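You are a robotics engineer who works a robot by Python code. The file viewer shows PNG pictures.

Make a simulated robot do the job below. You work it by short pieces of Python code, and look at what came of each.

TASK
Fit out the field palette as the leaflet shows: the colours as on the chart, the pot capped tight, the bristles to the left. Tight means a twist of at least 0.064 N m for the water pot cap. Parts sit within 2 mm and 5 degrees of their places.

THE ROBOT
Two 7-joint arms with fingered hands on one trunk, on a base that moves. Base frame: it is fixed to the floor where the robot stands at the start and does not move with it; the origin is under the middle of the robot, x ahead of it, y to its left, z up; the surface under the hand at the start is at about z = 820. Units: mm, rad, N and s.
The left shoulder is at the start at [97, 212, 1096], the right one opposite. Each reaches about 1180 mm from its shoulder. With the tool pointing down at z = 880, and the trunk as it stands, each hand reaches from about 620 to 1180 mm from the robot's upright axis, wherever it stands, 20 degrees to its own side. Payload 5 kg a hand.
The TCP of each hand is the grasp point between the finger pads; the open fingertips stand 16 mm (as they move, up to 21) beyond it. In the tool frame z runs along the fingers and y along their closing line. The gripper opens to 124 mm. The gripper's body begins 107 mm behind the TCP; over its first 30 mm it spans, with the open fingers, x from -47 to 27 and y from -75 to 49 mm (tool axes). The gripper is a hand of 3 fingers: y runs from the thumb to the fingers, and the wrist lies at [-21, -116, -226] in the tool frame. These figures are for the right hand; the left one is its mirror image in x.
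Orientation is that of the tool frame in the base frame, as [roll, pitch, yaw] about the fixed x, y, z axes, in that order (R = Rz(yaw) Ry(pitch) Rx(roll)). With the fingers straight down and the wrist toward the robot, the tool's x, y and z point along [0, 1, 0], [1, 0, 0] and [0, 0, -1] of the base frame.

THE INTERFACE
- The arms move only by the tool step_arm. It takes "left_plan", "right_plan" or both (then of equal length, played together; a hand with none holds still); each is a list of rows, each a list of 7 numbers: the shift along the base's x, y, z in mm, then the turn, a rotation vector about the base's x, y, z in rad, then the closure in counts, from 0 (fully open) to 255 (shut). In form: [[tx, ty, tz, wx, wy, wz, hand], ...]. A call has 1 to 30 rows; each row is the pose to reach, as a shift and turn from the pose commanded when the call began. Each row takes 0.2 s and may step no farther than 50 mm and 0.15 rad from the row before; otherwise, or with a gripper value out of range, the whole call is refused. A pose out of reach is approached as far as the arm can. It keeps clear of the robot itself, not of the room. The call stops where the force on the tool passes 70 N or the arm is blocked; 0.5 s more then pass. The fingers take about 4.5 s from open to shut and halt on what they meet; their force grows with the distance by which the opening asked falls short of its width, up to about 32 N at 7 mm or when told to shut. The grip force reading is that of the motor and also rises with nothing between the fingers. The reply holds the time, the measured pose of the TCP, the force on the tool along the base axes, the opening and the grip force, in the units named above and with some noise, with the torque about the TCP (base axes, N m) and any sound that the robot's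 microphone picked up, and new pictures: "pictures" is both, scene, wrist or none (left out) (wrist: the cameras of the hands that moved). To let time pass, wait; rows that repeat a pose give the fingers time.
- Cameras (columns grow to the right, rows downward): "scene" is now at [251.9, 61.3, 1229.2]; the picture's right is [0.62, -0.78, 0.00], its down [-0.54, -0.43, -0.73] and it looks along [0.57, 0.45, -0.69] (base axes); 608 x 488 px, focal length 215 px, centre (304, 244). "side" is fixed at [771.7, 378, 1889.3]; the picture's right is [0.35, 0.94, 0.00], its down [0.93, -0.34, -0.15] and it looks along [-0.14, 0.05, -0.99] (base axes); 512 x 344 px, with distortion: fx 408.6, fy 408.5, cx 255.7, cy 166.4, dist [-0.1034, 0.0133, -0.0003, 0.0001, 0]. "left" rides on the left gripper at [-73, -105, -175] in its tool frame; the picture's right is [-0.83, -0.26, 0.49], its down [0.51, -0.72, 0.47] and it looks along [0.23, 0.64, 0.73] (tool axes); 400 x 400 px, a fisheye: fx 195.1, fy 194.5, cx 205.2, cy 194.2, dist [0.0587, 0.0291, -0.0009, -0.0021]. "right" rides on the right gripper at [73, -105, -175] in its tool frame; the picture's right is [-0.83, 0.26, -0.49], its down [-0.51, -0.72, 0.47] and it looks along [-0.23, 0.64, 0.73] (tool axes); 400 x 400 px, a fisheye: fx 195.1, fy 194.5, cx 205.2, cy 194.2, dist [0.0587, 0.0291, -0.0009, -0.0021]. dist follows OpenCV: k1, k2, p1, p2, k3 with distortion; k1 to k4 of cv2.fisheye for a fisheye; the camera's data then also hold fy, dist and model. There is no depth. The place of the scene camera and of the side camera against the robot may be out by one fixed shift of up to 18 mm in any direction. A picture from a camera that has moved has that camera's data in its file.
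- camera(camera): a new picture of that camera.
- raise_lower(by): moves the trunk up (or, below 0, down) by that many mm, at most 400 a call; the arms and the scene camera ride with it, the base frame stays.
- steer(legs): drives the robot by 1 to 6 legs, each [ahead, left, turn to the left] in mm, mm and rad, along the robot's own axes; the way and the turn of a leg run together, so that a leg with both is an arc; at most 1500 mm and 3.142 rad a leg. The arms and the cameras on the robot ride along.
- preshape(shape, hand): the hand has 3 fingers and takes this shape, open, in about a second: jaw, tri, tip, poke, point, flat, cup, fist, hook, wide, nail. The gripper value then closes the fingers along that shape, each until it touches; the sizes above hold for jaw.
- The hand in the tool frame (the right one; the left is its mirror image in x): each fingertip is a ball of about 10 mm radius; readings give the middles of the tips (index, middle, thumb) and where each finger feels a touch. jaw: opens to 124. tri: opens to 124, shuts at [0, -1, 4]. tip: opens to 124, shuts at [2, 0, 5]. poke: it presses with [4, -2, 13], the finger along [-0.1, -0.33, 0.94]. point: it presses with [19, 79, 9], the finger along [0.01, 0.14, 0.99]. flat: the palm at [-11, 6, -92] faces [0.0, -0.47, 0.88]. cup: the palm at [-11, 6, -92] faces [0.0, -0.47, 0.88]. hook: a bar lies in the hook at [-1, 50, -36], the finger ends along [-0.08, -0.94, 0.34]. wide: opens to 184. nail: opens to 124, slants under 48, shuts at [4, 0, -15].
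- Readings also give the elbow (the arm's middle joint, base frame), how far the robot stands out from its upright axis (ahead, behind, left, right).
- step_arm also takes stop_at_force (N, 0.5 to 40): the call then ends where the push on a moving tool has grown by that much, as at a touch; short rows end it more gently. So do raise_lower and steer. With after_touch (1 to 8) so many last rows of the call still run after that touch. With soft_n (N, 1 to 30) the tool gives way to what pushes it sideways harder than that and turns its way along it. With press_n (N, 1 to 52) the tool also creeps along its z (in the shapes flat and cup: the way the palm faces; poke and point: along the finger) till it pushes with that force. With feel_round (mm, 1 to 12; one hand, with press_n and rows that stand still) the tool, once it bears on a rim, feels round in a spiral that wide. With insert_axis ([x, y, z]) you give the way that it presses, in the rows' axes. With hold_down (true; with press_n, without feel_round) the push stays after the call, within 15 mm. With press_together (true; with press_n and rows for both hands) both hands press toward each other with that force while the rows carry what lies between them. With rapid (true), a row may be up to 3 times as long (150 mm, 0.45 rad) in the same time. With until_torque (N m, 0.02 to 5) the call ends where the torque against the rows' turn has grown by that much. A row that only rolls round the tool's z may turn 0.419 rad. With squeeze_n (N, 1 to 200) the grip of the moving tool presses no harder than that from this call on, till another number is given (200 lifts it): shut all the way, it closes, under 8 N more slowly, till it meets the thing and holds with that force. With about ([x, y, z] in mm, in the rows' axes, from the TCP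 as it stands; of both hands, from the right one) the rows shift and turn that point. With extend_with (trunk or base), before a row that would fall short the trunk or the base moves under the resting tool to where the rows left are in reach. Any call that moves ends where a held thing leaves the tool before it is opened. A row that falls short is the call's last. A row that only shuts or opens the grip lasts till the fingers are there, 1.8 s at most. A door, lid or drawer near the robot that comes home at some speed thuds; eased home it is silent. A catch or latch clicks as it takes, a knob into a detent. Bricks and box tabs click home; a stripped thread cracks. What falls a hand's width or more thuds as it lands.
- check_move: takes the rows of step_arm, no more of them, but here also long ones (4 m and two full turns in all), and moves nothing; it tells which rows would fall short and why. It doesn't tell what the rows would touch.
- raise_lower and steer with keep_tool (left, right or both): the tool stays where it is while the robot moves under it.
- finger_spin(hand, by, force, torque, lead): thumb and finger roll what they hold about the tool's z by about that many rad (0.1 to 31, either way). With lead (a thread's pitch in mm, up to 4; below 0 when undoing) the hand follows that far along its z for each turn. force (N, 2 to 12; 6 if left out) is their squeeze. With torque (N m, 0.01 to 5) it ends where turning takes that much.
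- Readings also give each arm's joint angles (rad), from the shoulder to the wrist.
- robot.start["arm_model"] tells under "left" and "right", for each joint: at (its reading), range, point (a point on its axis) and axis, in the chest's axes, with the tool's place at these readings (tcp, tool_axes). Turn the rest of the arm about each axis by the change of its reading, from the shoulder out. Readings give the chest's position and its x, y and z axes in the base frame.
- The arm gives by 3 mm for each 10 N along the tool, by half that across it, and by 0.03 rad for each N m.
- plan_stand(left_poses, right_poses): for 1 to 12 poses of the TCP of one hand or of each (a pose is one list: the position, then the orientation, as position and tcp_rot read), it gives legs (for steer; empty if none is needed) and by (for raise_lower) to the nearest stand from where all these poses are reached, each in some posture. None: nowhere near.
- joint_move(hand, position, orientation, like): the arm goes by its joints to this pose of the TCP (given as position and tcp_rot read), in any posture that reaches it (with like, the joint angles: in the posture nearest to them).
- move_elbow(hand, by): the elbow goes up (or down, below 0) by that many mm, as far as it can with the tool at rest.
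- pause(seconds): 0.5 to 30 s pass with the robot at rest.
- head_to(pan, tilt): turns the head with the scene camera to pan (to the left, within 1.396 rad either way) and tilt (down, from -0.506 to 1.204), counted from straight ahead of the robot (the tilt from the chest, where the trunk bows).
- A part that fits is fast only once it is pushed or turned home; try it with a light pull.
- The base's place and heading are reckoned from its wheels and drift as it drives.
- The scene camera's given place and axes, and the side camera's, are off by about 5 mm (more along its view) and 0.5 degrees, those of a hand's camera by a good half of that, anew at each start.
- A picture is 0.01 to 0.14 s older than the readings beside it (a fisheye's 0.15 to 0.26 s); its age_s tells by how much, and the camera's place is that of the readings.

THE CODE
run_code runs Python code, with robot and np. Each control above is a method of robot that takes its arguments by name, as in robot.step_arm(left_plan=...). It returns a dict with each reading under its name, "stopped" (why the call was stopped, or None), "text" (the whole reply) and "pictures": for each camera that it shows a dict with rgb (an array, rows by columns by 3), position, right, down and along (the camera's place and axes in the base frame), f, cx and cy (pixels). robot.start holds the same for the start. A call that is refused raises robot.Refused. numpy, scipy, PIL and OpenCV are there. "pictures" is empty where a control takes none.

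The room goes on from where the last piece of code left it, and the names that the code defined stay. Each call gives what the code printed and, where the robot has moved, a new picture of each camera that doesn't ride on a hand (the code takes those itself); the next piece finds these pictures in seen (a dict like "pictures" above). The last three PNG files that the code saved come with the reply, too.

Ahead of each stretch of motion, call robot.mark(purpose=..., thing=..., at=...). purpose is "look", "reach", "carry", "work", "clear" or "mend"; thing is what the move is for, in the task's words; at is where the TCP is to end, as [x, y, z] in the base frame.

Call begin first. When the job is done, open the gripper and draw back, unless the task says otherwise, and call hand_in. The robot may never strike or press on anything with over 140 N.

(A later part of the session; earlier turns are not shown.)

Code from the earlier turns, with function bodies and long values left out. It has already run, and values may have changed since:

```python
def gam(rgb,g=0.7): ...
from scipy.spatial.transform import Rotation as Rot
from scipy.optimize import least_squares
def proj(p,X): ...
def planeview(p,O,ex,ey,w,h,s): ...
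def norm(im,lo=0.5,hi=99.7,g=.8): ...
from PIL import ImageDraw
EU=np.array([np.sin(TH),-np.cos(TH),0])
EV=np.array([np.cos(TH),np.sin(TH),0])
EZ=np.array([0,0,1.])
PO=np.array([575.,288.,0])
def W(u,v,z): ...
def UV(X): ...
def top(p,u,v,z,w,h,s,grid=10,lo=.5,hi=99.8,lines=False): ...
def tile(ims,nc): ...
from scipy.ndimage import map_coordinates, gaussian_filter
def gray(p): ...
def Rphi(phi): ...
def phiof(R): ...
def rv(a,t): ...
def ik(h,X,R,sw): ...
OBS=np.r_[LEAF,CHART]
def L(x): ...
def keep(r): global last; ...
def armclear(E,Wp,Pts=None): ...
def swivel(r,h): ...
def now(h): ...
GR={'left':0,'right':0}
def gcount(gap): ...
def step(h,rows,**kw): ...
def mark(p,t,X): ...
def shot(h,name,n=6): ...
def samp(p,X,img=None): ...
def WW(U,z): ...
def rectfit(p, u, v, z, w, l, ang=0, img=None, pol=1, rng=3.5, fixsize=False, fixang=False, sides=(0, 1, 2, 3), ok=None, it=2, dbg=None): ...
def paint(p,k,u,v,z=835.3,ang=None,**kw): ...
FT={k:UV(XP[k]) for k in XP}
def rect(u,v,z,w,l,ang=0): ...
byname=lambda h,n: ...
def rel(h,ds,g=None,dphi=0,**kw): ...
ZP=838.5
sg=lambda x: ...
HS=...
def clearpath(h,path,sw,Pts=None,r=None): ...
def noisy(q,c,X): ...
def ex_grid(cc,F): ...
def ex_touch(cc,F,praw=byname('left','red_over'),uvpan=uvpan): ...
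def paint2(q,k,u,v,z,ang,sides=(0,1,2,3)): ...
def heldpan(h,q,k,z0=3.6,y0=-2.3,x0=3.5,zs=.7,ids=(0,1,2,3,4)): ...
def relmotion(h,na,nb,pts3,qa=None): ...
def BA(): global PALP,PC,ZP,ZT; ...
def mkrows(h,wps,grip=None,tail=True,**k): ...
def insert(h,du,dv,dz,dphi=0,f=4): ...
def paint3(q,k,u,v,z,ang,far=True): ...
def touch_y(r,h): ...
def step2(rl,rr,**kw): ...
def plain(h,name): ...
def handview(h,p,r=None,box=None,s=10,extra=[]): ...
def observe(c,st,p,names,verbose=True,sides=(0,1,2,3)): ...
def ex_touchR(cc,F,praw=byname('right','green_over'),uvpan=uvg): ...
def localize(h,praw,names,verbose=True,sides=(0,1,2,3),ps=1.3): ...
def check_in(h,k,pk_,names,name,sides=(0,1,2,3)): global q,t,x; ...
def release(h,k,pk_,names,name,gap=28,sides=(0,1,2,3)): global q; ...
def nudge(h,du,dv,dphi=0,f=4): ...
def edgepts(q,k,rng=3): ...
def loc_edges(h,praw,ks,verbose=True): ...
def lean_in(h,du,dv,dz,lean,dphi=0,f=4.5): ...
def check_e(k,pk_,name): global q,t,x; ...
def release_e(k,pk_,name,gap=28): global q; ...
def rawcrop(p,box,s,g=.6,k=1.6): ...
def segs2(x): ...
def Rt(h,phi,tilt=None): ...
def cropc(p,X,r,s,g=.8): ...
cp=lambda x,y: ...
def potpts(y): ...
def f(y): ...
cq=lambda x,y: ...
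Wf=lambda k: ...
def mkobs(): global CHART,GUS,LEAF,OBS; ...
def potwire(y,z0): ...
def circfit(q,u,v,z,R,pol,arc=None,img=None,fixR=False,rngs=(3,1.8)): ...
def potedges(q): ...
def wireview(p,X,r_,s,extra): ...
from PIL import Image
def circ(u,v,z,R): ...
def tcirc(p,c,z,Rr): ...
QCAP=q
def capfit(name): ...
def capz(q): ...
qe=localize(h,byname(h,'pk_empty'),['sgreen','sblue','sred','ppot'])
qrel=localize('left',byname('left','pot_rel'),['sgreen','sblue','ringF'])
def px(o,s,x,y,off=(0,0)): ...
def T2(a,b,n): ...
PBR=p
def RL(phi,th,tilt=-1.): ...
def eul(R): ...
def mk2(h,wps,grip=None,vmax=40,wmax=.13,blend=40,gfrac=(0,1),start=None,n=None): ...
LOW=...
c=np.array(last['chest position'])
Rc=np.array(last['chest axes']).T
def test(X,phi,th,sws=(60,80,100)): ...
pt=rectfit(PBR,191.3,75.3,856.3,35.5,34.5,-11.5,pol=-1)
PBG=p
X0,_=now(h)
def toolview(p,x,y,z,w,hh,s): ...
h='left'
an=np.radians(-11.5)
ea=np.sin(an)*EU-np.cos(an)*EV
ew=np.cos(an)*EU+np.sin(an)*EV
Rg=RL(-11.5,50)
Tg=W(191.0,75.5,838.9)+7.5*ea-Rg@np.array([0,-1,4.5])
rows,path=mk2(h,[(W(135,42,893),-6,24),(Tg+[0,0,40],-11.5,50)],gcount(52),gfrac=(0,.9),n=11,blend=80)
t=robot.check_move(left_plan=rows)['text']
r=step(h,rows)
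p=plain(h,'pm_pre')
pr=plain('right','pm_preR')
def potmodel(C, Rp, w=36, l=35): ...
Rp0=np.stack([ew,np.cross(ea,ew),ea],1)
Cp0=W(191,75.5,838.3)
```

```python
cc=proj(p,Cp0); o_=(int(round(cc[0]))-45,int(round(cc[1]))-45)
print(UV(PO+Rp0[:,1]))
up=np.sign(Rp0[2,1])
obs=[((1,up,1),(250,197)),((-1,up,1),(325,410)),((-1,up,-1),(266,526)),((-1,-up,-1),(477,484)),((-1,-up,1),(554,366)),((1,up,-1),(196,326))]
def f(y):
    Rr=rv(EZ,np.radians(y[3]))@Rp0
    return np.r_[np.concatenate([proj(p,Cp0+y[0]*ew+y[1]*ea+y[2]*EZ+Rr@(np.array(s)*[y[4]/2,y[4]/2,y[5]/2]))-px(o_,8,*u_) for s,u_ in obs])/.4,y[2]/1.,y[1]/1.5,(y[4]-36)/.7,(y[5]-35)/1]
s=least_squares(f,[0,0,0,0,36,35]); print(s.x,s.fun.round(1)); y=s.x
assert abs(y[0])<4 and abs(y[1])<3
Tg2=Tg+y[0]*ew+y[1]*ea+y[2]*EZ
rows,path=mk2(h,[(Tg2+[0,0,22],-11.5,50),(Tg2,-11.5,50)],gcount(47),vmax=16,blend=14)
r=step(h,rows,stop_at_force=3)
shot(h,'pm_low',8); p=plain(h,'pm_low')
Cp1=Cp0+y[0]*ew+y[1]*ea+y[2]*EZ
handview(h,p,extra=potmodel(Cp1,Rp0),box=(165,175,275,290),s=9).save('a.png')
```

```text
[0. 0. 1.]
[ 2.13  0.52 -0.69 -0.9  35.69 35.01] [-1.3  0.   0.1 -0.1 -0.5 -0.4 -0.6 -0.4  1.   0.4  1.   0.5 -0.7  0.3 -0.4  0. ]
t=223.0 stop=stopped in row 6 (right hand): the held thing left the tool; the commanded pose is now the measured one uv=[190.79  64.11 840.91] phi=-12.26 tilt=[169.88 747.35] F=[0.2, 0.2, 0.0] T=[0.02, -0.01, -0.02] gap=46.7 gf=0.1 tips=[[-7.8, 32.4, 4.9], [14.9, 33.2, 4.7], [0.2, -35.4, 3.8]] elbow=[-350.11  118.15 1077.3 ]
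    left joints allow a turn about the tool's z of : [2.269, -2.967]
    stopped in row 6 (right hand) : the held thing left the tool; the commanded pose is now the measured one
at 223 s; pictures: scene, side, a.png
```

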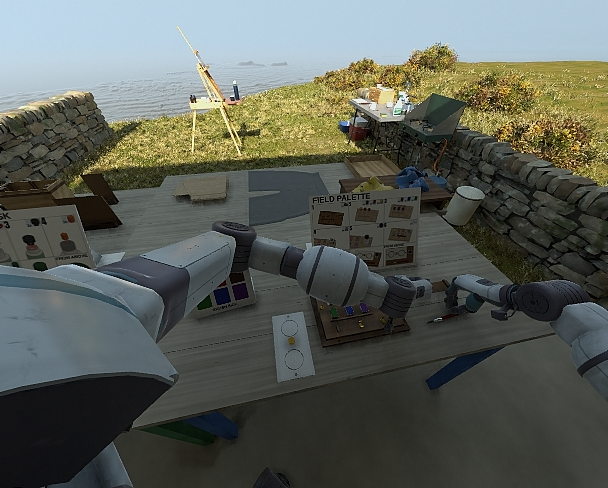

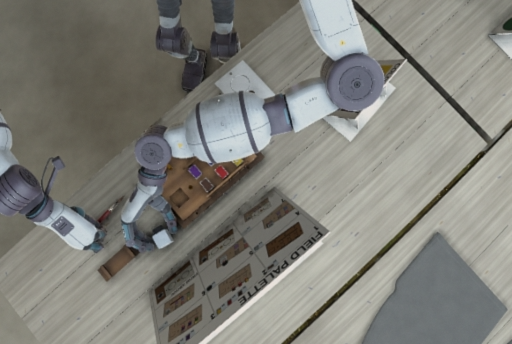

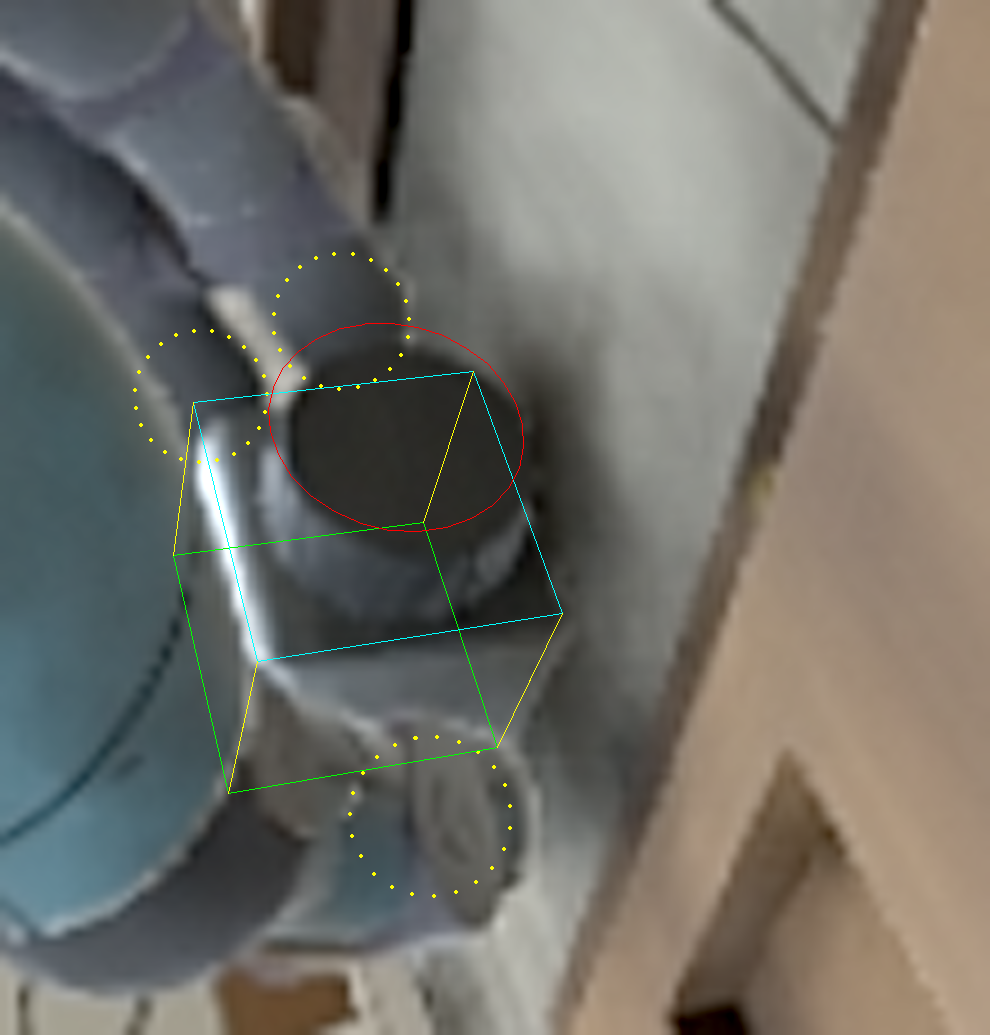

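```python
print({k:v for k,v in last.items() if k.startswith('right')})
r=rel(h,[(0,0,0)],g=255,squeeze_n=9)
shot(h,'pm_grip',8); p=plain(h,'pm_grip'); shot('right','br_fell',8); pr=plain('right','br_fell')
handview(h,p,extra=potmodel(Cp1,Rp0),box=(165,175,275,290),s=9).save('a.png')
Image.fromarray(gam(pr['rgb'])).resize((800,800),Image.LANCZOS).save('b.png')
top(pr,280,-60,826.5,200,80,6).save('c.png')
```

```text
{'right_position': [639.3, -13.9, 850.7], 'right_tcp_rot': [3.123, -0.003, 1.934], 'right_wrist_force': [0.1, -0.3, -1.2], 'right_torque': [-0.03, -0.06, 0.04], 'right_finger_gap': 1.3, 'right_gripper_force': 0.1, 'right_shape': 'jaw', 'right_fingertips': [[7.9, 7.1, 4.7], [-15.9, 10.1, 5.3], [0.5, -11.4, 2.9]], 'right_joint angles': [1.381, 0.721, -1.33, 1.567, 1.216, -0.794, -0.038], 'right_elbow': [113.4, -190.2, 1137.4]}
t=224.5 stop=None uv=[190.78  64.18 841.03] phi=-12.27 tilt=[170.12 746.89] F=[-0.3, 1.4, -0.4] T=[-0.04, 0.01, -0.01] gap=32.7 gf=9.3 tips=[[-8.1, 25.1, 4.4], [16.2, 24.3, 5.2], [0.0, -28.5, 3.7]] elbow=[-353.87  119.   1080.  ]
    left_mean force : [0.06, 0.01, 0.02]
    left_touch : [[-7.7, 18.6, 4.8], [16.5, 17.4, 5.5], [-0.5, -18.8, 2.9]]
    right_mean force : [0.11, -0.04, 0.1]
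    left joints allow a turn about the tool's z of : [2.269, -2.967]
at 225 s; pictures: scene, side, a.png, b.png, c.png
```

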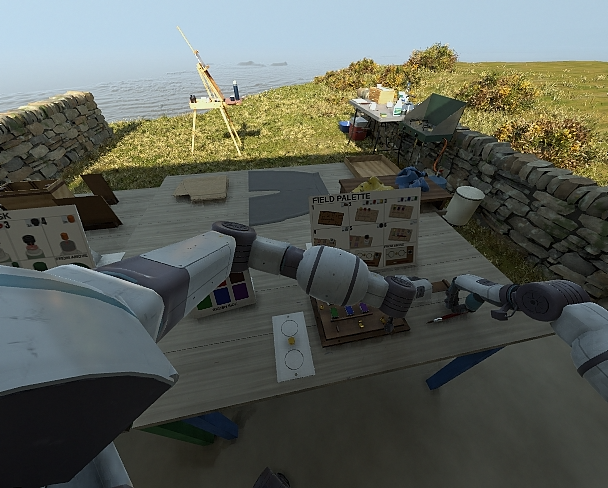

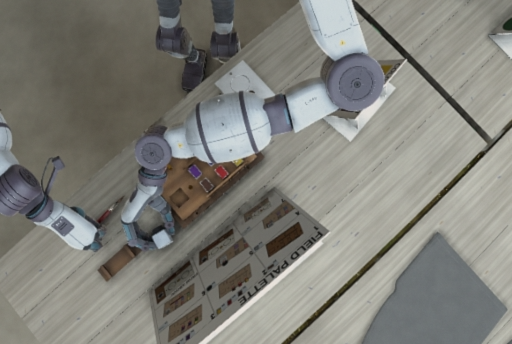

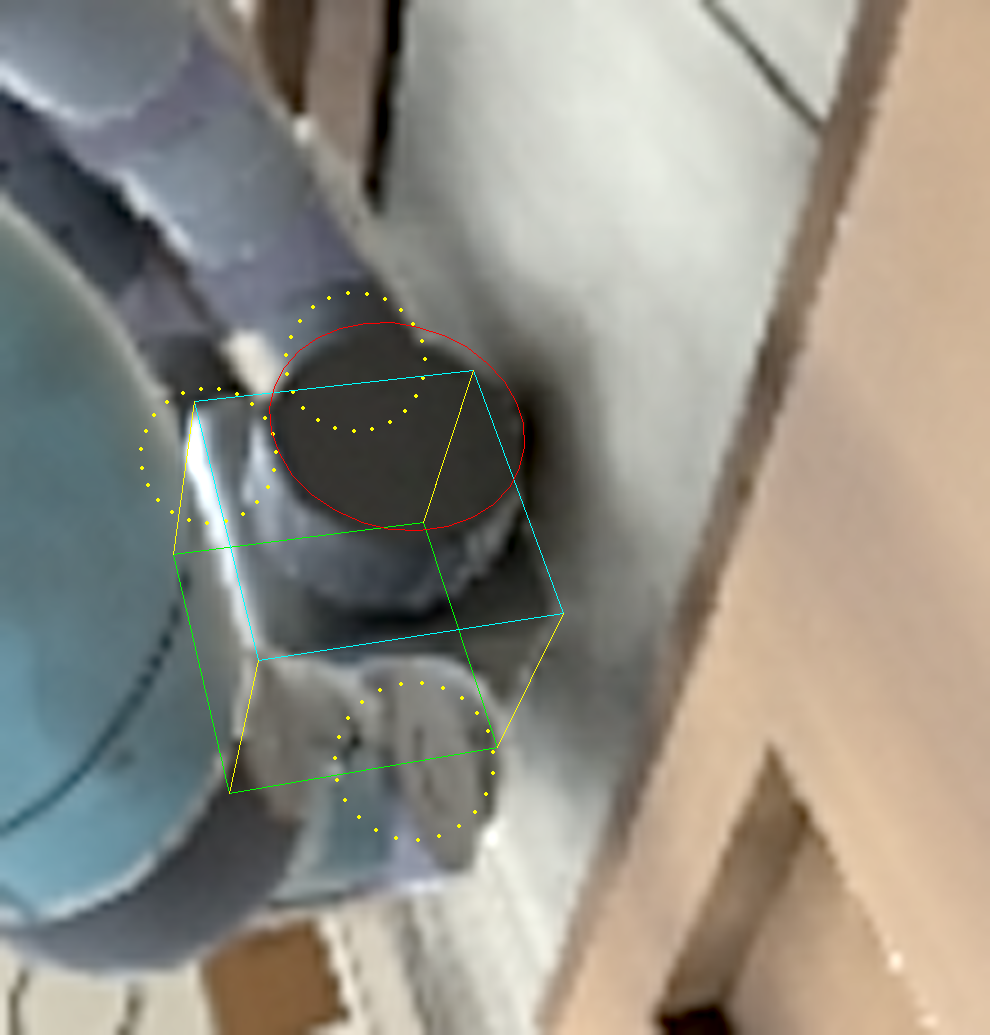

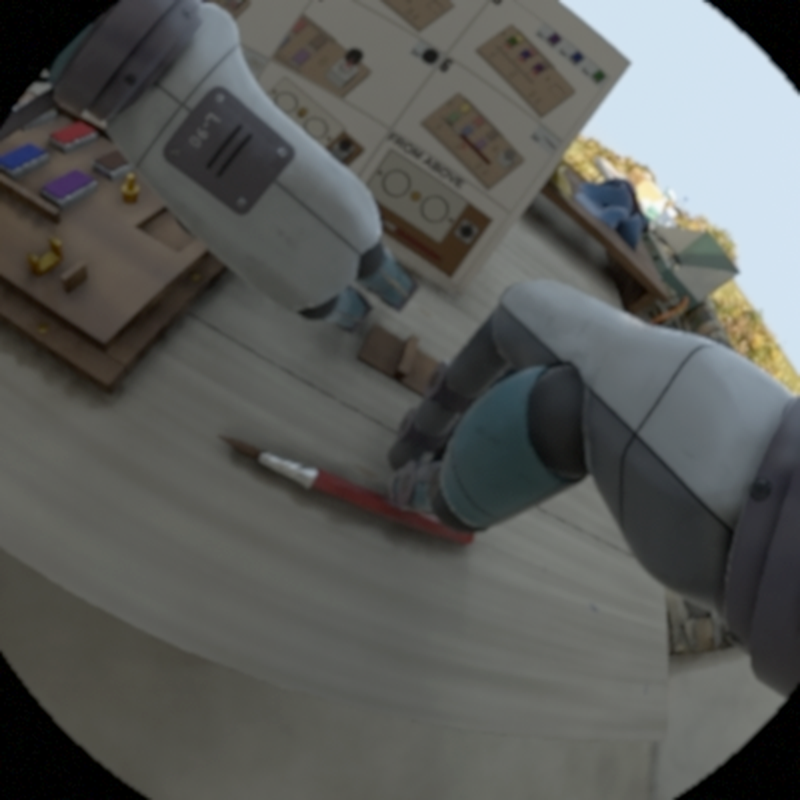

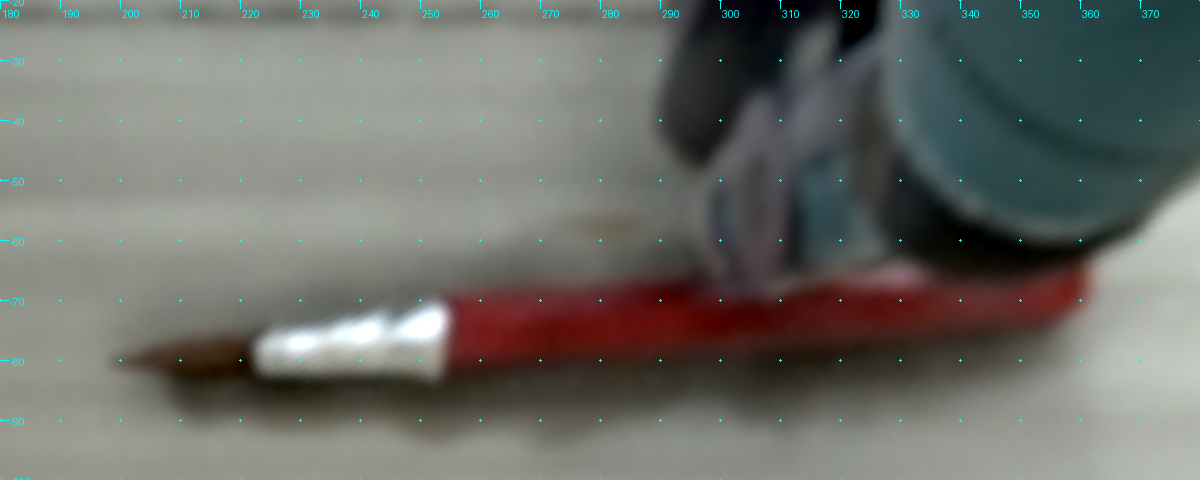

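```python
PBF=pr
def predict(h,path,Pts=None):
    c=np.array(last['chest position']); Rc=np.array(last['chest axes']).T; q=np.array(last[h+'_joint angles']); sw=swivel(last,h)[1]; out=[]
    for X,R in path:
        b=[]
        for s_ in np.arange(sw-6,sw+6.1,.5):
            s=ik(h,Rc.T@(X-c),Rc.T@R,np.radians(s_))
            if s: b.append((np.linalg.norm(s[0]-q),s_,s))
        _,sw,s=min(b,key=lambda a:a[0]); q=s[0]; out.append([sw,s[3]*100,armclear(c+Rc@s[1],c+Rc@s[2],Pts)])
    print(np.array(out).T.round()); print(q.round(2))
Xn,Rn=p['st']; Rp1=rv(EZ,np.radians(-.5))@Rp0
Cp2=Cp1-0.6*ew
Rpt=Rn.T@Rp1; Cpt=Rn.T@(Cp2-Xn); print(Rpt,Cpt,eul(Rn))
Rup=np.stack([EV,-EU,EZ],1); Rf=Rup@Rpt.T; ef=eul(Rf); print(ef)
Tf=W(93.65,24.0,838.5+17.5+9)-Rf@Cpt; print(UV(Tf))
rows,path=mk2(h,[(Xn+[0,0,42],-8,44),(W(120,34,906),62,-15),(Tf+[0,0,12],*ef),(Tf,*ef)],blend=50,vmax=36,wmax=.13)
rows=[[0,0,3,0,0,0,255]]+rows
print(swivel(last,h)); o=clearpath(h,path,66); o=clearpath(h,path,66,LOW); predict(h,path)
print([round(min((X+R@(Cpt+Rpt@(np.array(s)*17.8)))[2] for s in [(a,b,c_) for a in (1,-1) for b in (1,-1) for c_ in (1,-1)])) for X,R in path])
print(robot.check_move(left_plan=rows)['text'])
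```

```text
[[-0.01  0.77 -0.64]
 [ 1.    0.01  0.  ]
 [ 0.01 -0.64 -0.77]] [ 3.68 -0.97 10.05] [-11.48  49.99  -1.04]
[ 90.44 -40.01  -0.36]
[ 90.    24.88 875.07]
(np.float64(5.550254082925529), 72)
22 rows; min hand clr, arm clr, joint margin, elbow z: [  74.   42.   38. 1047.] [ 0 21 19 21]
22 rows; min hand clr, arm clr, joint margin, elbow z: [  11.   96.   38. 1047.] [ 0  0 19 21]
[[72. 72. 70. 68. 67. 66. 64. 62. 61. 60. 58. 56. 55. 54. 52. 50. 49. 47. 44. 43. 42. 42.]
 [69. 67. 66. 67. 67. 64. 60. 57. 55. 53. 52. 51. 50. 50. 48. 45. 43. 40. 38. 38. 39. 39.]
 [74. 81. 84. 83. 81. 79. 75. 71. 66. 61. 56. 51. 48. 48. 48. 50. 53. 58. 65. 70. 73. 73.]]
[ 0.65  0.59 -0.79  2.12 -0.15 -1.43  2.03]
[828, 849, 859, 859, 859, 859, 860, 861, 862, 863, 864, 866, 868, 870, 870, 868, 865, 863, 861, 855, 848, 847]
every row is in reach
left fingertips at the last pose, as now bent (base frame): [[662.0, 212.0, 877.0], [656.0, 229.0, 862.0], [611.0, 199.0, 874.0]]
at 225 s; pictures: scene, side
```

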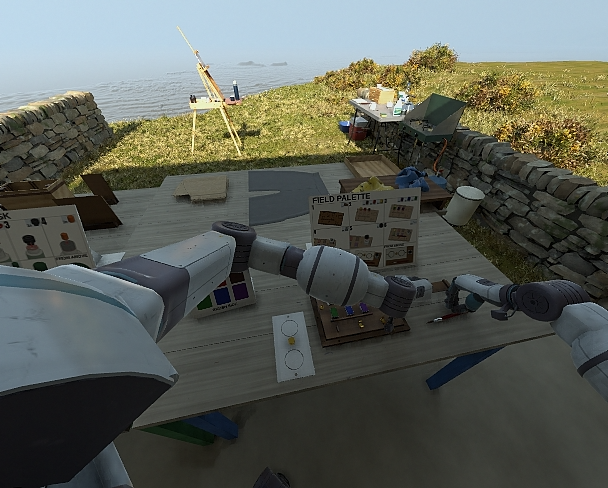

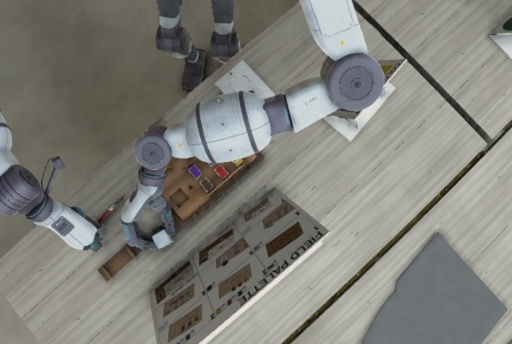

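```python
ALL=np.r_[OBS,np.array([W(u,v,822) for u in range(-600,-100,25) for v in range(-170,200,25)])]
m=min(clearpath(h,path[8:],sw,ALL)[:,1].min() for sw in (35,45,52,58,64)); assert m>25
r=step(h,rows); print(swivel(r,h),r['left_joint angles'])
shot(h,'pm_over',8); p=plain(h,'pm_over'); shot('right','pm_overR',10); pr=plain('right','pm_overR')
def inhand(p): return p['X']+p['R']@Cpt,p['R']@Rpt
PK=[(rect(93.65,24.0,ZP,38.2,38.2),'magenta')]
C_,R_=inhand(p)
tile([wireview(p,C_,45,8,potmodel(C_,R_)+PK),wireview(pr,C_,30,12,potmodel(C_,R_)+PK),wireview(p,C_,45,8,[]),wireview(pr,C_,30,12,[])],2).save('a.png')
Image.fromarray(gam(p['rgb'])).resize((800,800),Image.LANCZOS).save('b.png')
```

```text
14 rows; min hand clr, arm clr, joint margin, elbow z: [ 92.  35.  38. 909.] [ 0 13 11 13]
14 rows; min hand clr, arm clr, joint margin, elbow z: [ 92.  60.  38. 947.] [ 0  6 11 13]
14 rows; min hand clr, arm clr, joint margin, elbow z: [ 92.  47.  38. 978.] [ 0  7 11 13]
14 rows; min hand clr, arm clr, joint margin, elbow z: [  92.   40.   38. 1006.] [ 0  9 11 13]
14 rows; min hand clr, arm clr, joint margin, elbow z: [  92.   39.   38. 1036.] [ 0 13 11 13]
t=229.5 stop=None uv=[ 89.86  27.04 875.75] phi=90.67 tilt=[641.49   9.92] F=[-0.1, 0.6, 0.2] T=[-0.03, -0.01, -0.03] gap=32.5 gf=9.2 tips=[[-8.1, 25.1, 4.4], [16.2, 24.3, 5.2], [0.0, -28.5, 3.7]] elbow=[-490.78    0.74  936.9 ]
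    left_touch : [[-8.3, 16.7, 5.0], [16.4, 16.6, 5.3], [0.5, -19.3, 3.2]]
    left joints allow a turn about the tool's z of : [6.283, -1.047]
(np.float64(2.0662377407837873), 42) [0.648, 0.588, -0.785, 2.117, -0.145, -1.426, 2.025]
at 230 s; pictures: scene, side, a.png, b.png
```

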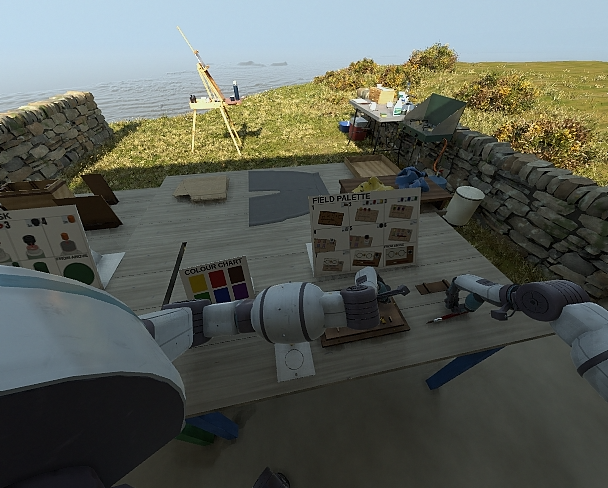

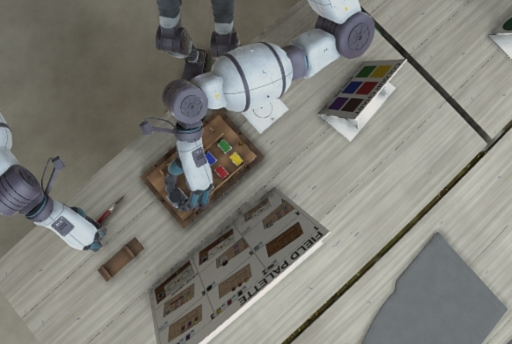

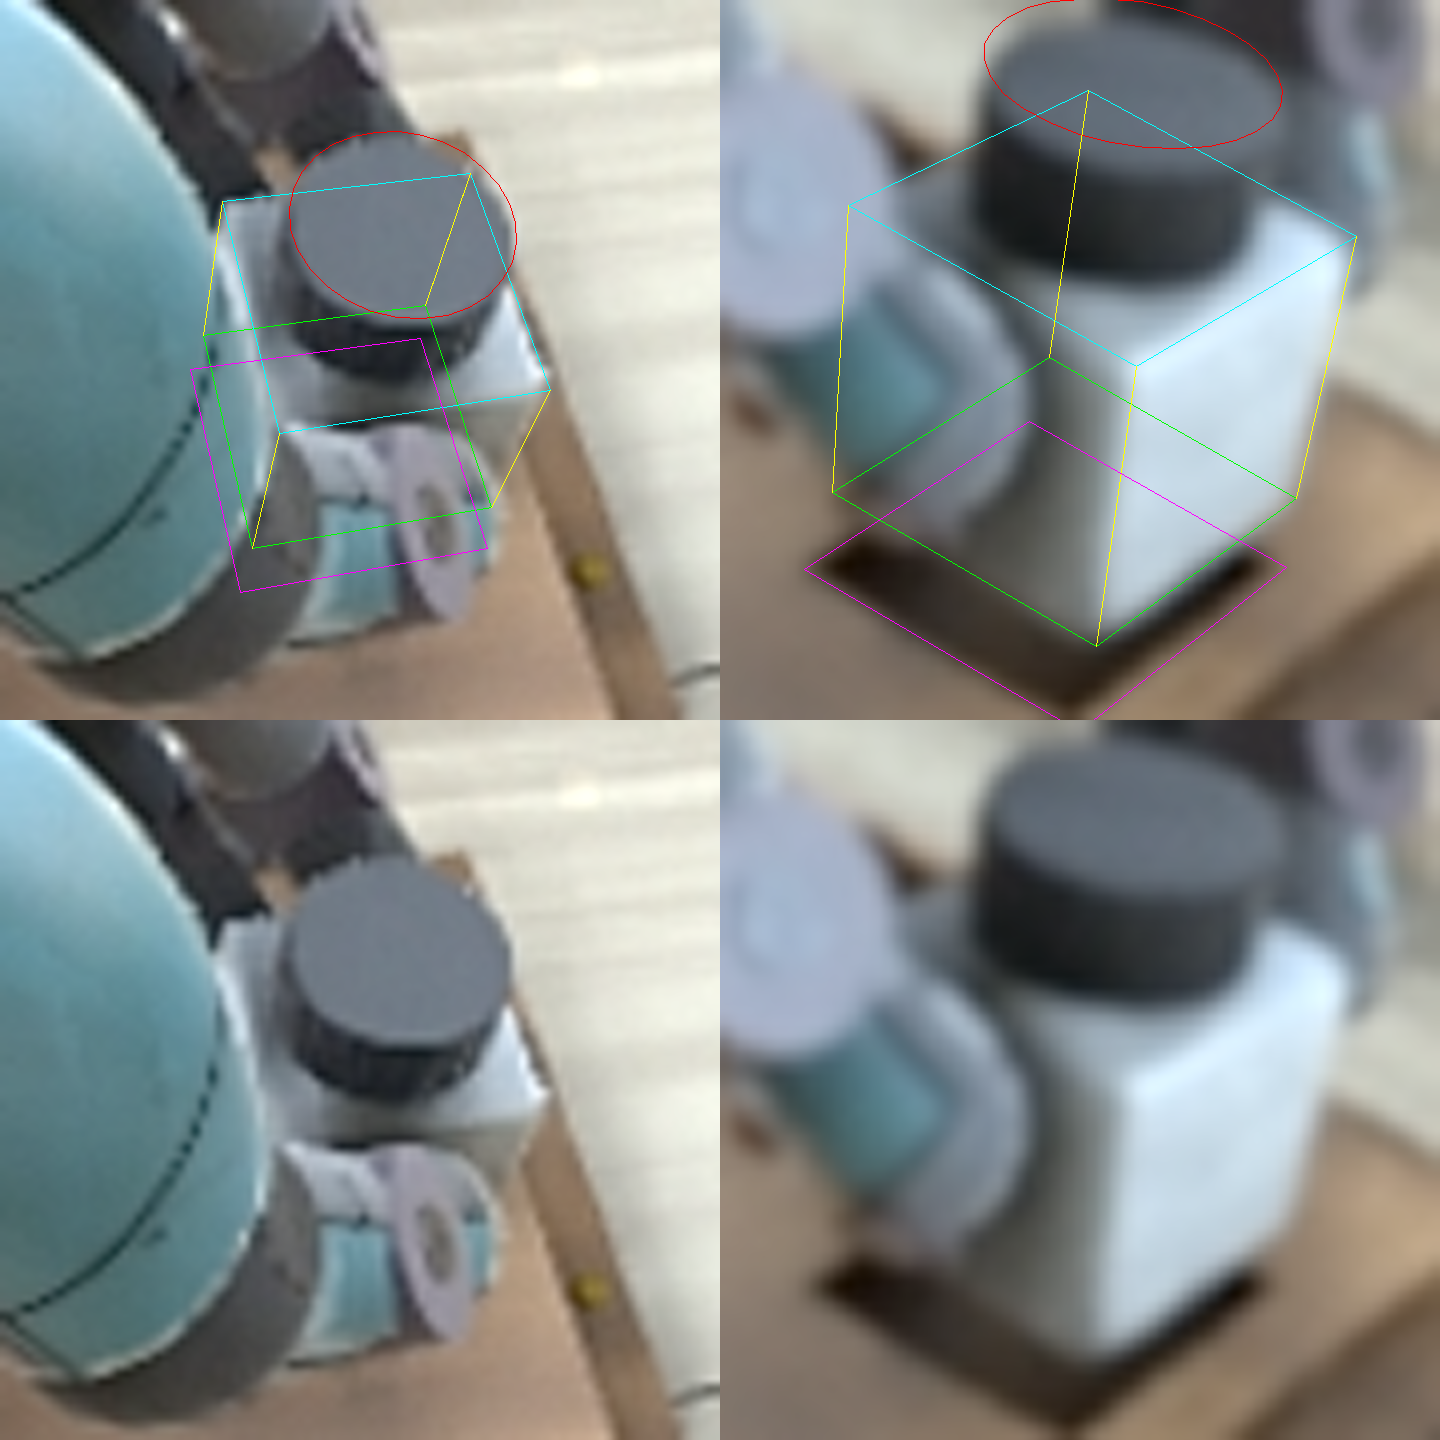

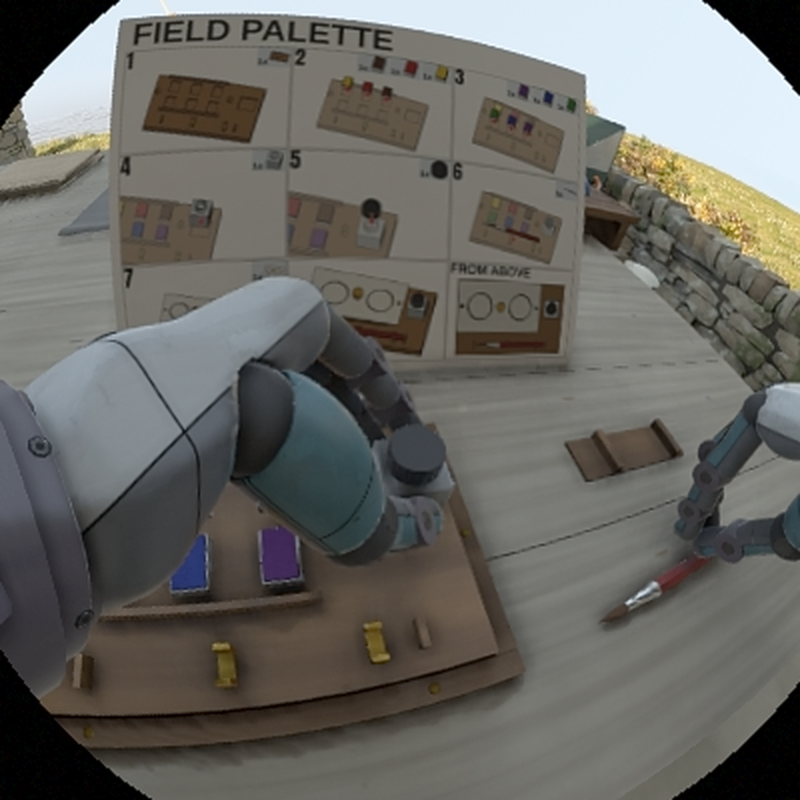

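```python
def curvefit(items,x0,sig,rng=(3,2,1.5),show=None):
    # items: list of (pic, f(x)->(points Nx3, inside point), polarity)
    x=np.array(x0,float)
    for rg in rng:
        t=np.linspace(-rg,rg,41); O=[]
        for i,(p_,fn,pol) in enumerate(items):
            P_,C=fn(x); u_=proj(p_,P_); c_=proj(p_,C); d=np.gradient(u_,axis=0); d/=np.linalg.norm(d,axis=1)[:,None]; n=np.c_[-d[:,1],d[:,0]]; n*=-np.sign(((c_-u_)*n).sum(1))[:,None]
            img=p_['rgbf'].mean(2); Q=u_[:,None]+t[None,:,None]*n[:,None]; g=np.gradient(map_coordinates(img,[Q[...,1],Q[...,0]],order=3,mode='nearest'),axis=1); g=g*pol if pol else np.abs(g); k=g.argmax(1)
            w=np.clip(g-.55*g.max(1,keepdims=True),0,None)*(np.abs(t[None]-t[k][:,None])<1.3); m=(k>1)&(k<39)&(g.max(1)>0)
            O.append((m,u_+n*((w@t)/np.maximum(w.sum(1),1e-9))[:,None],n))
        res=lambda y:[((proj(p_,fn(y)[0])-Q)*n).sum(1)[m] for (p_,fn,_),(m,Q,n) in zip(items,O)]
        s=least_squares(lambda y:np.r_[np.concatenate(res(y))/.5,(y-x0)/sig],x,loss='soft_l1'); x=s.x
    print('res',[(len(a),round(float(a.mean()),2)) if len(a) else None for a in res(x)]); print('x',x.round(2),'\nsd',np.sqrt(np.diag(np.linalg.inv(s.jac.T@s.jac))).round(2)); return x
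ql=localize('left',byname('left','pm_over'),['sblue','spurple']); 
ql2=loc_edges('left',byname('left','pm_over'),['bfM','bfR'])
qr=localize('right',byname('right','br_wait'),['sblue','sred','ppot']); qr=dict(qr); qr['rgbf']=pr['rgbf']; qr['rgb']=pr['rgb']; gray(qr)
print(rectfit(qr,93.65,24.01,ZP,38.2,38.2,fixang=True,fixsize=True,sides=(0,3)))
qr2=localize('right',byname('right','pm_overR'),['ppot'],sides=(0,3))
tile([top(q_,70,-20,ZP,130,140,4.5) for q_ in (qe,ql,qr)],3).save('a.png')
for nm,q_ in (('qe',qe),('qrel',qrel),('QCAP',QCAP),('ql',ql),('qr',qr),('qr2',qr2)):
    # upper board's right edge
    t=np.linspace(118,128,101); I=samp(q_,WW(np.stack(np.meshgrid(t,np.arange(-65,-25,1.)),-1),ZP)).mean(0); g=-np.gradient(I); w=np.clip(g-.55*g.max(),0,None); a=w@t/w.sum()
    t=np.linspace(-78,-69,101); I=samp(q_,WW(np.stack(np.meshgrid(np.arange(70,115,1.),t),-1),ZP)).mean(1); g=np.gradient(I); w=np.clip(g-.55*g.max(),0,None); print(nm,round(a,2),round(w@t/w.sum(),2))
```

```text
loc shift [ 1.31 -1.62  1.95] [ 0.53  0.3  -0.61] res [-1.  -2.2  1.3  2.9] sd [0.61 0.62 1.6 ] TCP [ 91.17  25.42 877.7 ] 90.63
edge loc shift [-0.   -0.16 -0.03] [-0.03 -0.    2.61] [-0.04, 0.04] TCP [ 89.86  26.88 875.72] 90.82
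loc shift [2.22 2.38 0.18] [-3.32 -0.7   4.43] res [-0.2  0.3 -1.3  1.8  1.1 -1.1] sd [1.12 0.72 1.04] TCP [302.7  -54.29 851.13] 89.23
(array([93.33, 24.16,  0.  , 38.2 , 38.2 ]), 0.13337899748054127)
loc shift [ 1.54  1.13 -0.15] [-0.07 -0.02 -0.39] res [0.1 0. ] sd [0.8  1.09 1.04] TCP [301.89 -55.11 850.85] 88.96
qe 124.08 -73.65
qrel 123.4 -74.94
QCAP 124.07 -74.19
ql 124.66 -75.11
qr 124.09 -74.52
qr2 124.32 -74.57
at 230 s; pictures: a.png
```

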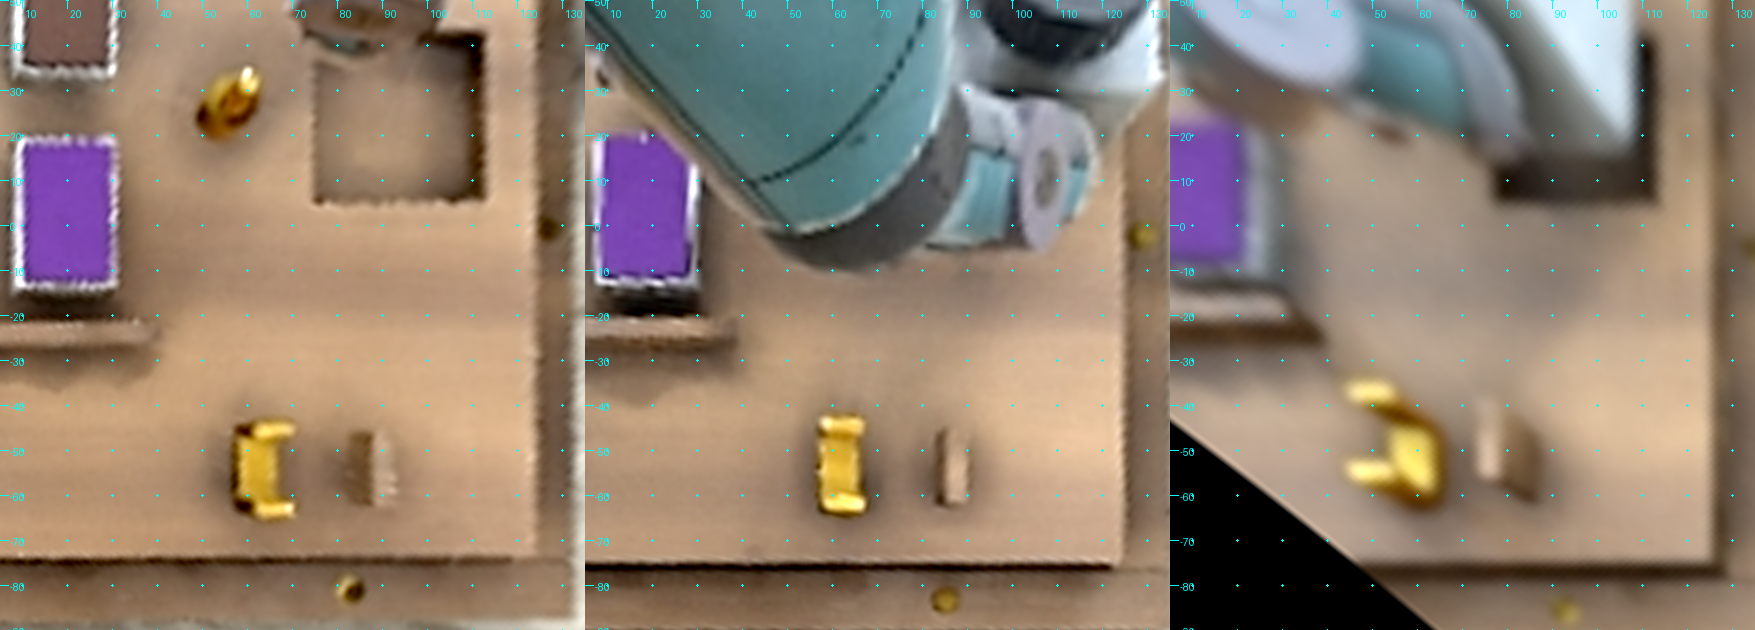

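```python
for k in ('spurple','sbrown'):
    xs=[paint(q_,k,*FT[k][:2],847.27,rng=4,it=3)[0][:2] for q_ in (qe,QCAP)]; print(k,xs); FT[k]=np.r_[np.mean(xs,0),847.27]
def seg(A,B,n): return np.linspace(W(*A),W(*B),n)
def camfit(p_,E,sig=(1.3,1.3,1.0,2,2,3)):
    X=p_['X']
    def mv(P_,c): return X+(P_-X-c[:3])@Rot.from_rotvec(c[3:]/1000).as_matrix()
    c=curvefit([(p_,(lambda c,P_=P_,C=C:(mv(P_,c),mv(C,c))),pol) for P_,C,pol in E],np.zeros(6),np.array(sig))
    q_=noisy(p_,c,X); q_['X']=X+c[:3]; q_['R']=Rot.from_rotvec(c[3:]/1000).as_matrix()@p_['R']; q_['st']=(q_['X'],q_['R']); print('TCP',UV(q_['X'])); return q_
O_=W(0,0,ZP)
ql=localize('left',byname('left','pm_over'),['sblue','spurple'])
ql=camfit(ql,[(seg((124.,-68,ZP),(124,10,ZP),20),O_,-1),(seg((-60,-74.3,ZP),(118,-74.3,ZP),20),O_,-1)],sig=(.4,.4,.8,2,2,3))
qr=qr2
def pose(y): return W(*y[:3]),Rot.from_rotvec(np.radians(y[3]*EU+y[4]*EV+y[5]*EZ)).as_matrix()@np.stack([EU,EV,EZ],1)
def ed(a,b,f0,f1,n=8,ins=(0,0,0)):
    def fn(y):
        C,R=pose(y); S=np.array([y[6]/2,y[6]/2,y[7]/2]); A,B=np.array(a)*S,np.array(b)*S
        return C+(A+np.linspace(f0,f1,n)[:,None]*(B-A))@R.T,C+R@(np.array(ins)*S)
    return fn
def arc(dz,a0,a1,n=10):
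    def fn(y):
        C,R=pose(y); t=np.radians(np.linspace(a0,a1,n)); z=y[7]/2+y[8]+dz
        return C+np.c_[14.35*np.cos(t),14.35*np.sin(t),np.full(n,z)]@R.T,C+R[:,2]*z
    return fn
def potitems(ql,qr,bottom=True):
    it=[(qr,ed((1,-1,-1),(1,-1,1),.3,.85,ins=(1,0,0)),-1),(qr,ed((1,1,-1),(1,1,1),.3,.85,ins=(1,0,0)),-1),(qr,ed((1,1,1),(-1,1,1),.08,.3,4,ins=(0,0,1)),-1),
        (qr,arc(0,-110,0),-1),(qr,arc(-13.7,-100,0),1),
        (ql,arc(0,-190,-50),-1),(ql,arc(0,-25,35,6),1),(ql,arc(-13.7,-180,-50),1),(ql,ed((1,-1,1),(-1,-1,1),.05,.35,6,ins=(0,0,1)),-1),(ql,ed((1,-1,1),(1,1,1),.08,.45,6,ins=(0,0,1)),-1),(ql,ed((-1,1,1),(1,1,1),.03,.16,3,ins=(0,0,1)),-1)]
    if bottom: it+=[(qr,ed((1,-1,-1),(1,1,-1),.12,.8,ins=(1,0,0)),-1),(qr,ed((1,-1,-1),(-1,-1,-1),.1,.5,6,ins=(0,-1,0)),-1)]
    return it
C_,R_=inhand(ql)
y=curvefit(potitems(ql,qr),np.r_[UV(C_),0,0,0,36,35,15],np.array([3,3,3,3,3,2,1,1,1.5]))
def pm(y):
    C,R=pose(y); m=potmodel(C,R,y[6],y[7]); m[2]=([a+R[:,2]*(y[8]-16.8) for a in m[2][0]],'red'); return m
tile([wireview(ql,C_,45,8,pm(y)+PK),wireview(qr,C_,36,10,pm(y)+PK)],2).save('a.png'); print(UV(C_),UV(last['left_position']))
```

```text
spurple [array([18.66,  0.83]), array([18.86,  0.69])]
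sbrown [array([18.49, 46.91]), array([18.81, 46.55])]
loc shift [ 1.04 -1.15  1.34] [ 0.4   0.25 -0.45] res [-0.8 -1.   1.   1. ] sd [0.39 0.46 1.21] TCP [ 90.9   25.89 877.1 ] 90.64
res [(20, -0.01), (20, -0.02)]
x [ 0.24  0.21 -0.14  0.24 -0.32  0.51] 
sd [0.18 0.29 0.7  1.98 2.01 1.64]
TCP [ 90.8   26.19 876.96]
res [(8, -0.14), (8, 0.11), (4, 0.06), (10, -0.21), (10, 0.11), (10, 0.27), (5, -0.08), (9, -0.04), (6, 0.03), (6, -0.14), (3, -0.07), (8, -0.13), (6, 0.11)]
x [ 94.94  25.76 865.11  -1.02   0.52  -1.13  35.72  35.26  14.55] 
sd [0.26 0.28 0.27 0.59 0.48 0.6  0.36 0.43 0.34]
[ 94.43  25.29 866.88] [ 90.86  25.74 875.8 ]
at 230 s; pictures: a.png
```

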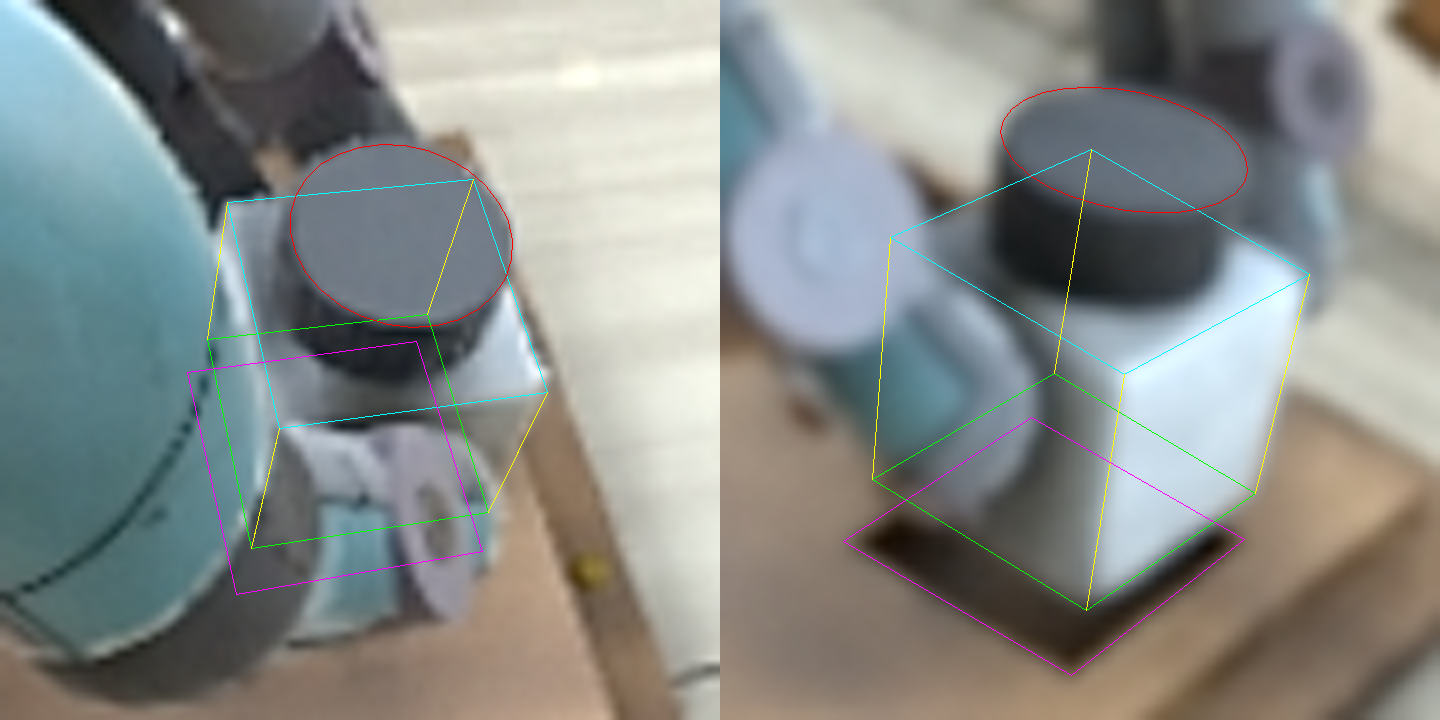

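```python
def relw(h,ds,w,g=None,**kw):
    g=GR[h] if g is None else g; wv=np.radians(w[0]*EU+w[1]*EV+w[2]*EZ)
    return step(h,[L(np.r_[d[0]*EU+d[1]*EV+d[2]*EZ,wv,g]) for d in ds],**kw)
du,dv=-1.25,-1.6
r=relw(h,[(du,dv,-3),(du,dv,-6)]+[(du,dv,-6-1.2*i) for i in range(1,12)],(.6,-.3,.9),stop_at_force=2.5)
def potnow(name,y,bottom=True):
    shot('left',name,8); shot('right',name+'R',10)
    ql=localize('left',byname('left',name),['sblue','spurple'])
    ql=camfit(ql,[(seg((124.,-68,ZP),(124,10,ZP),20),O_,-1),(seg((-60,-74.3,ZP),(118,-74.3,ZP),20),O_,-1)],sig=(.4,.4,.8,2,2,3))
    q_=dict(qr2); pr=byname('right',name+'R'); q_['rgbf']=pr['rgbf']; q_['rgb']=pr['rgb']
    y0=np.r_[UV(ql['X']+ql['R']@Cpt2),0,0,0,y[6:]]
    y1=curvefit(potitems(ql,q_,bottom and y0[2]>855),y0,np.array([3,3,3,3,3,2,.05,.05,.05]))
    tile([wireview(ql,W(*y1[:3]),45,8,pm(y1)+PK),wireview(q_,W(*y1[:3]),36,10,pm(y1)+PK)],2).save('a.png'); print('bottom z',y1[2]-y1[7]/2); return y1,ql,q_
Cpt2=ql['R'].T@(W(*y[:3])-ql['X']); YP=y.copy()
y1,ql1,qr1=potnow('pm_in',YP)
```

```text
t=231.6 stop=stopped in row 8 (left hand): the force on the tool changed by as much as was asked; the commanded pose now lies on the row's line, as far along as the tool got uv=[ 87.83  24.02 864.22] phi=91.58 tilt=[642.94  27.59] F=[0.4, 0.2, -0.9] T=[0.0, -0.01, 0.01] gap=32.4 gf=8.4 tips=[[-8.1, 25.1, 4.4], [16.2, 24.3, 5.2], [0.0, -28.5, 3.7]] elbow=[-492.32  -10.92  931.3 ]
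    left_touch : [[-8.8, 17.3, 5.3], [16.1, 17.9, 5.6], [-0.4, -19.1, 3.2]]
    left joints allow a turn about the tool's z of : [6.283, -1.396]
    stopped in row 8 (left hand) : the force on the tool changed by as much as was asked; the commanded pose now lies on the row's line, as far along as the tool got
loc shift [ 1.92 -0.34  2.38] [0.17 0.12 0.17] res [-0.5  0.1  0.7 -0.2] sd [0.37 0.43 1.07] TCP [ 89.78  23.66 866.7 ] 91.59
res [(20, -0.03), (20, -0.03)]
x [ 0.47  0.64 -0.29  0.23 -0.01  1.31] 
sd [0.2  0.36 0.82 2.01 1.98 1.69]
TCP [ 89.35  24.34 866.41]
res [(8, -0.04), (8, 0.03), (4, 0.12), (10, -0.26), (10, 0.1), (10, 0.31), (6, 0.07), (10, -0.13), (6, 0.01), (6, -0.41), (3, -0.45)]
x [ 93.42  24.68 853.87  -0.1    0.7   -0.48  35.73  35.26  14.55] 
sd [0.25 0.29 0.23 0.56 0.5  0.52 0.05 0.05 0.05]
bottom z 836.236413502608
at 232 s; pictures: scene, side, a.png
```

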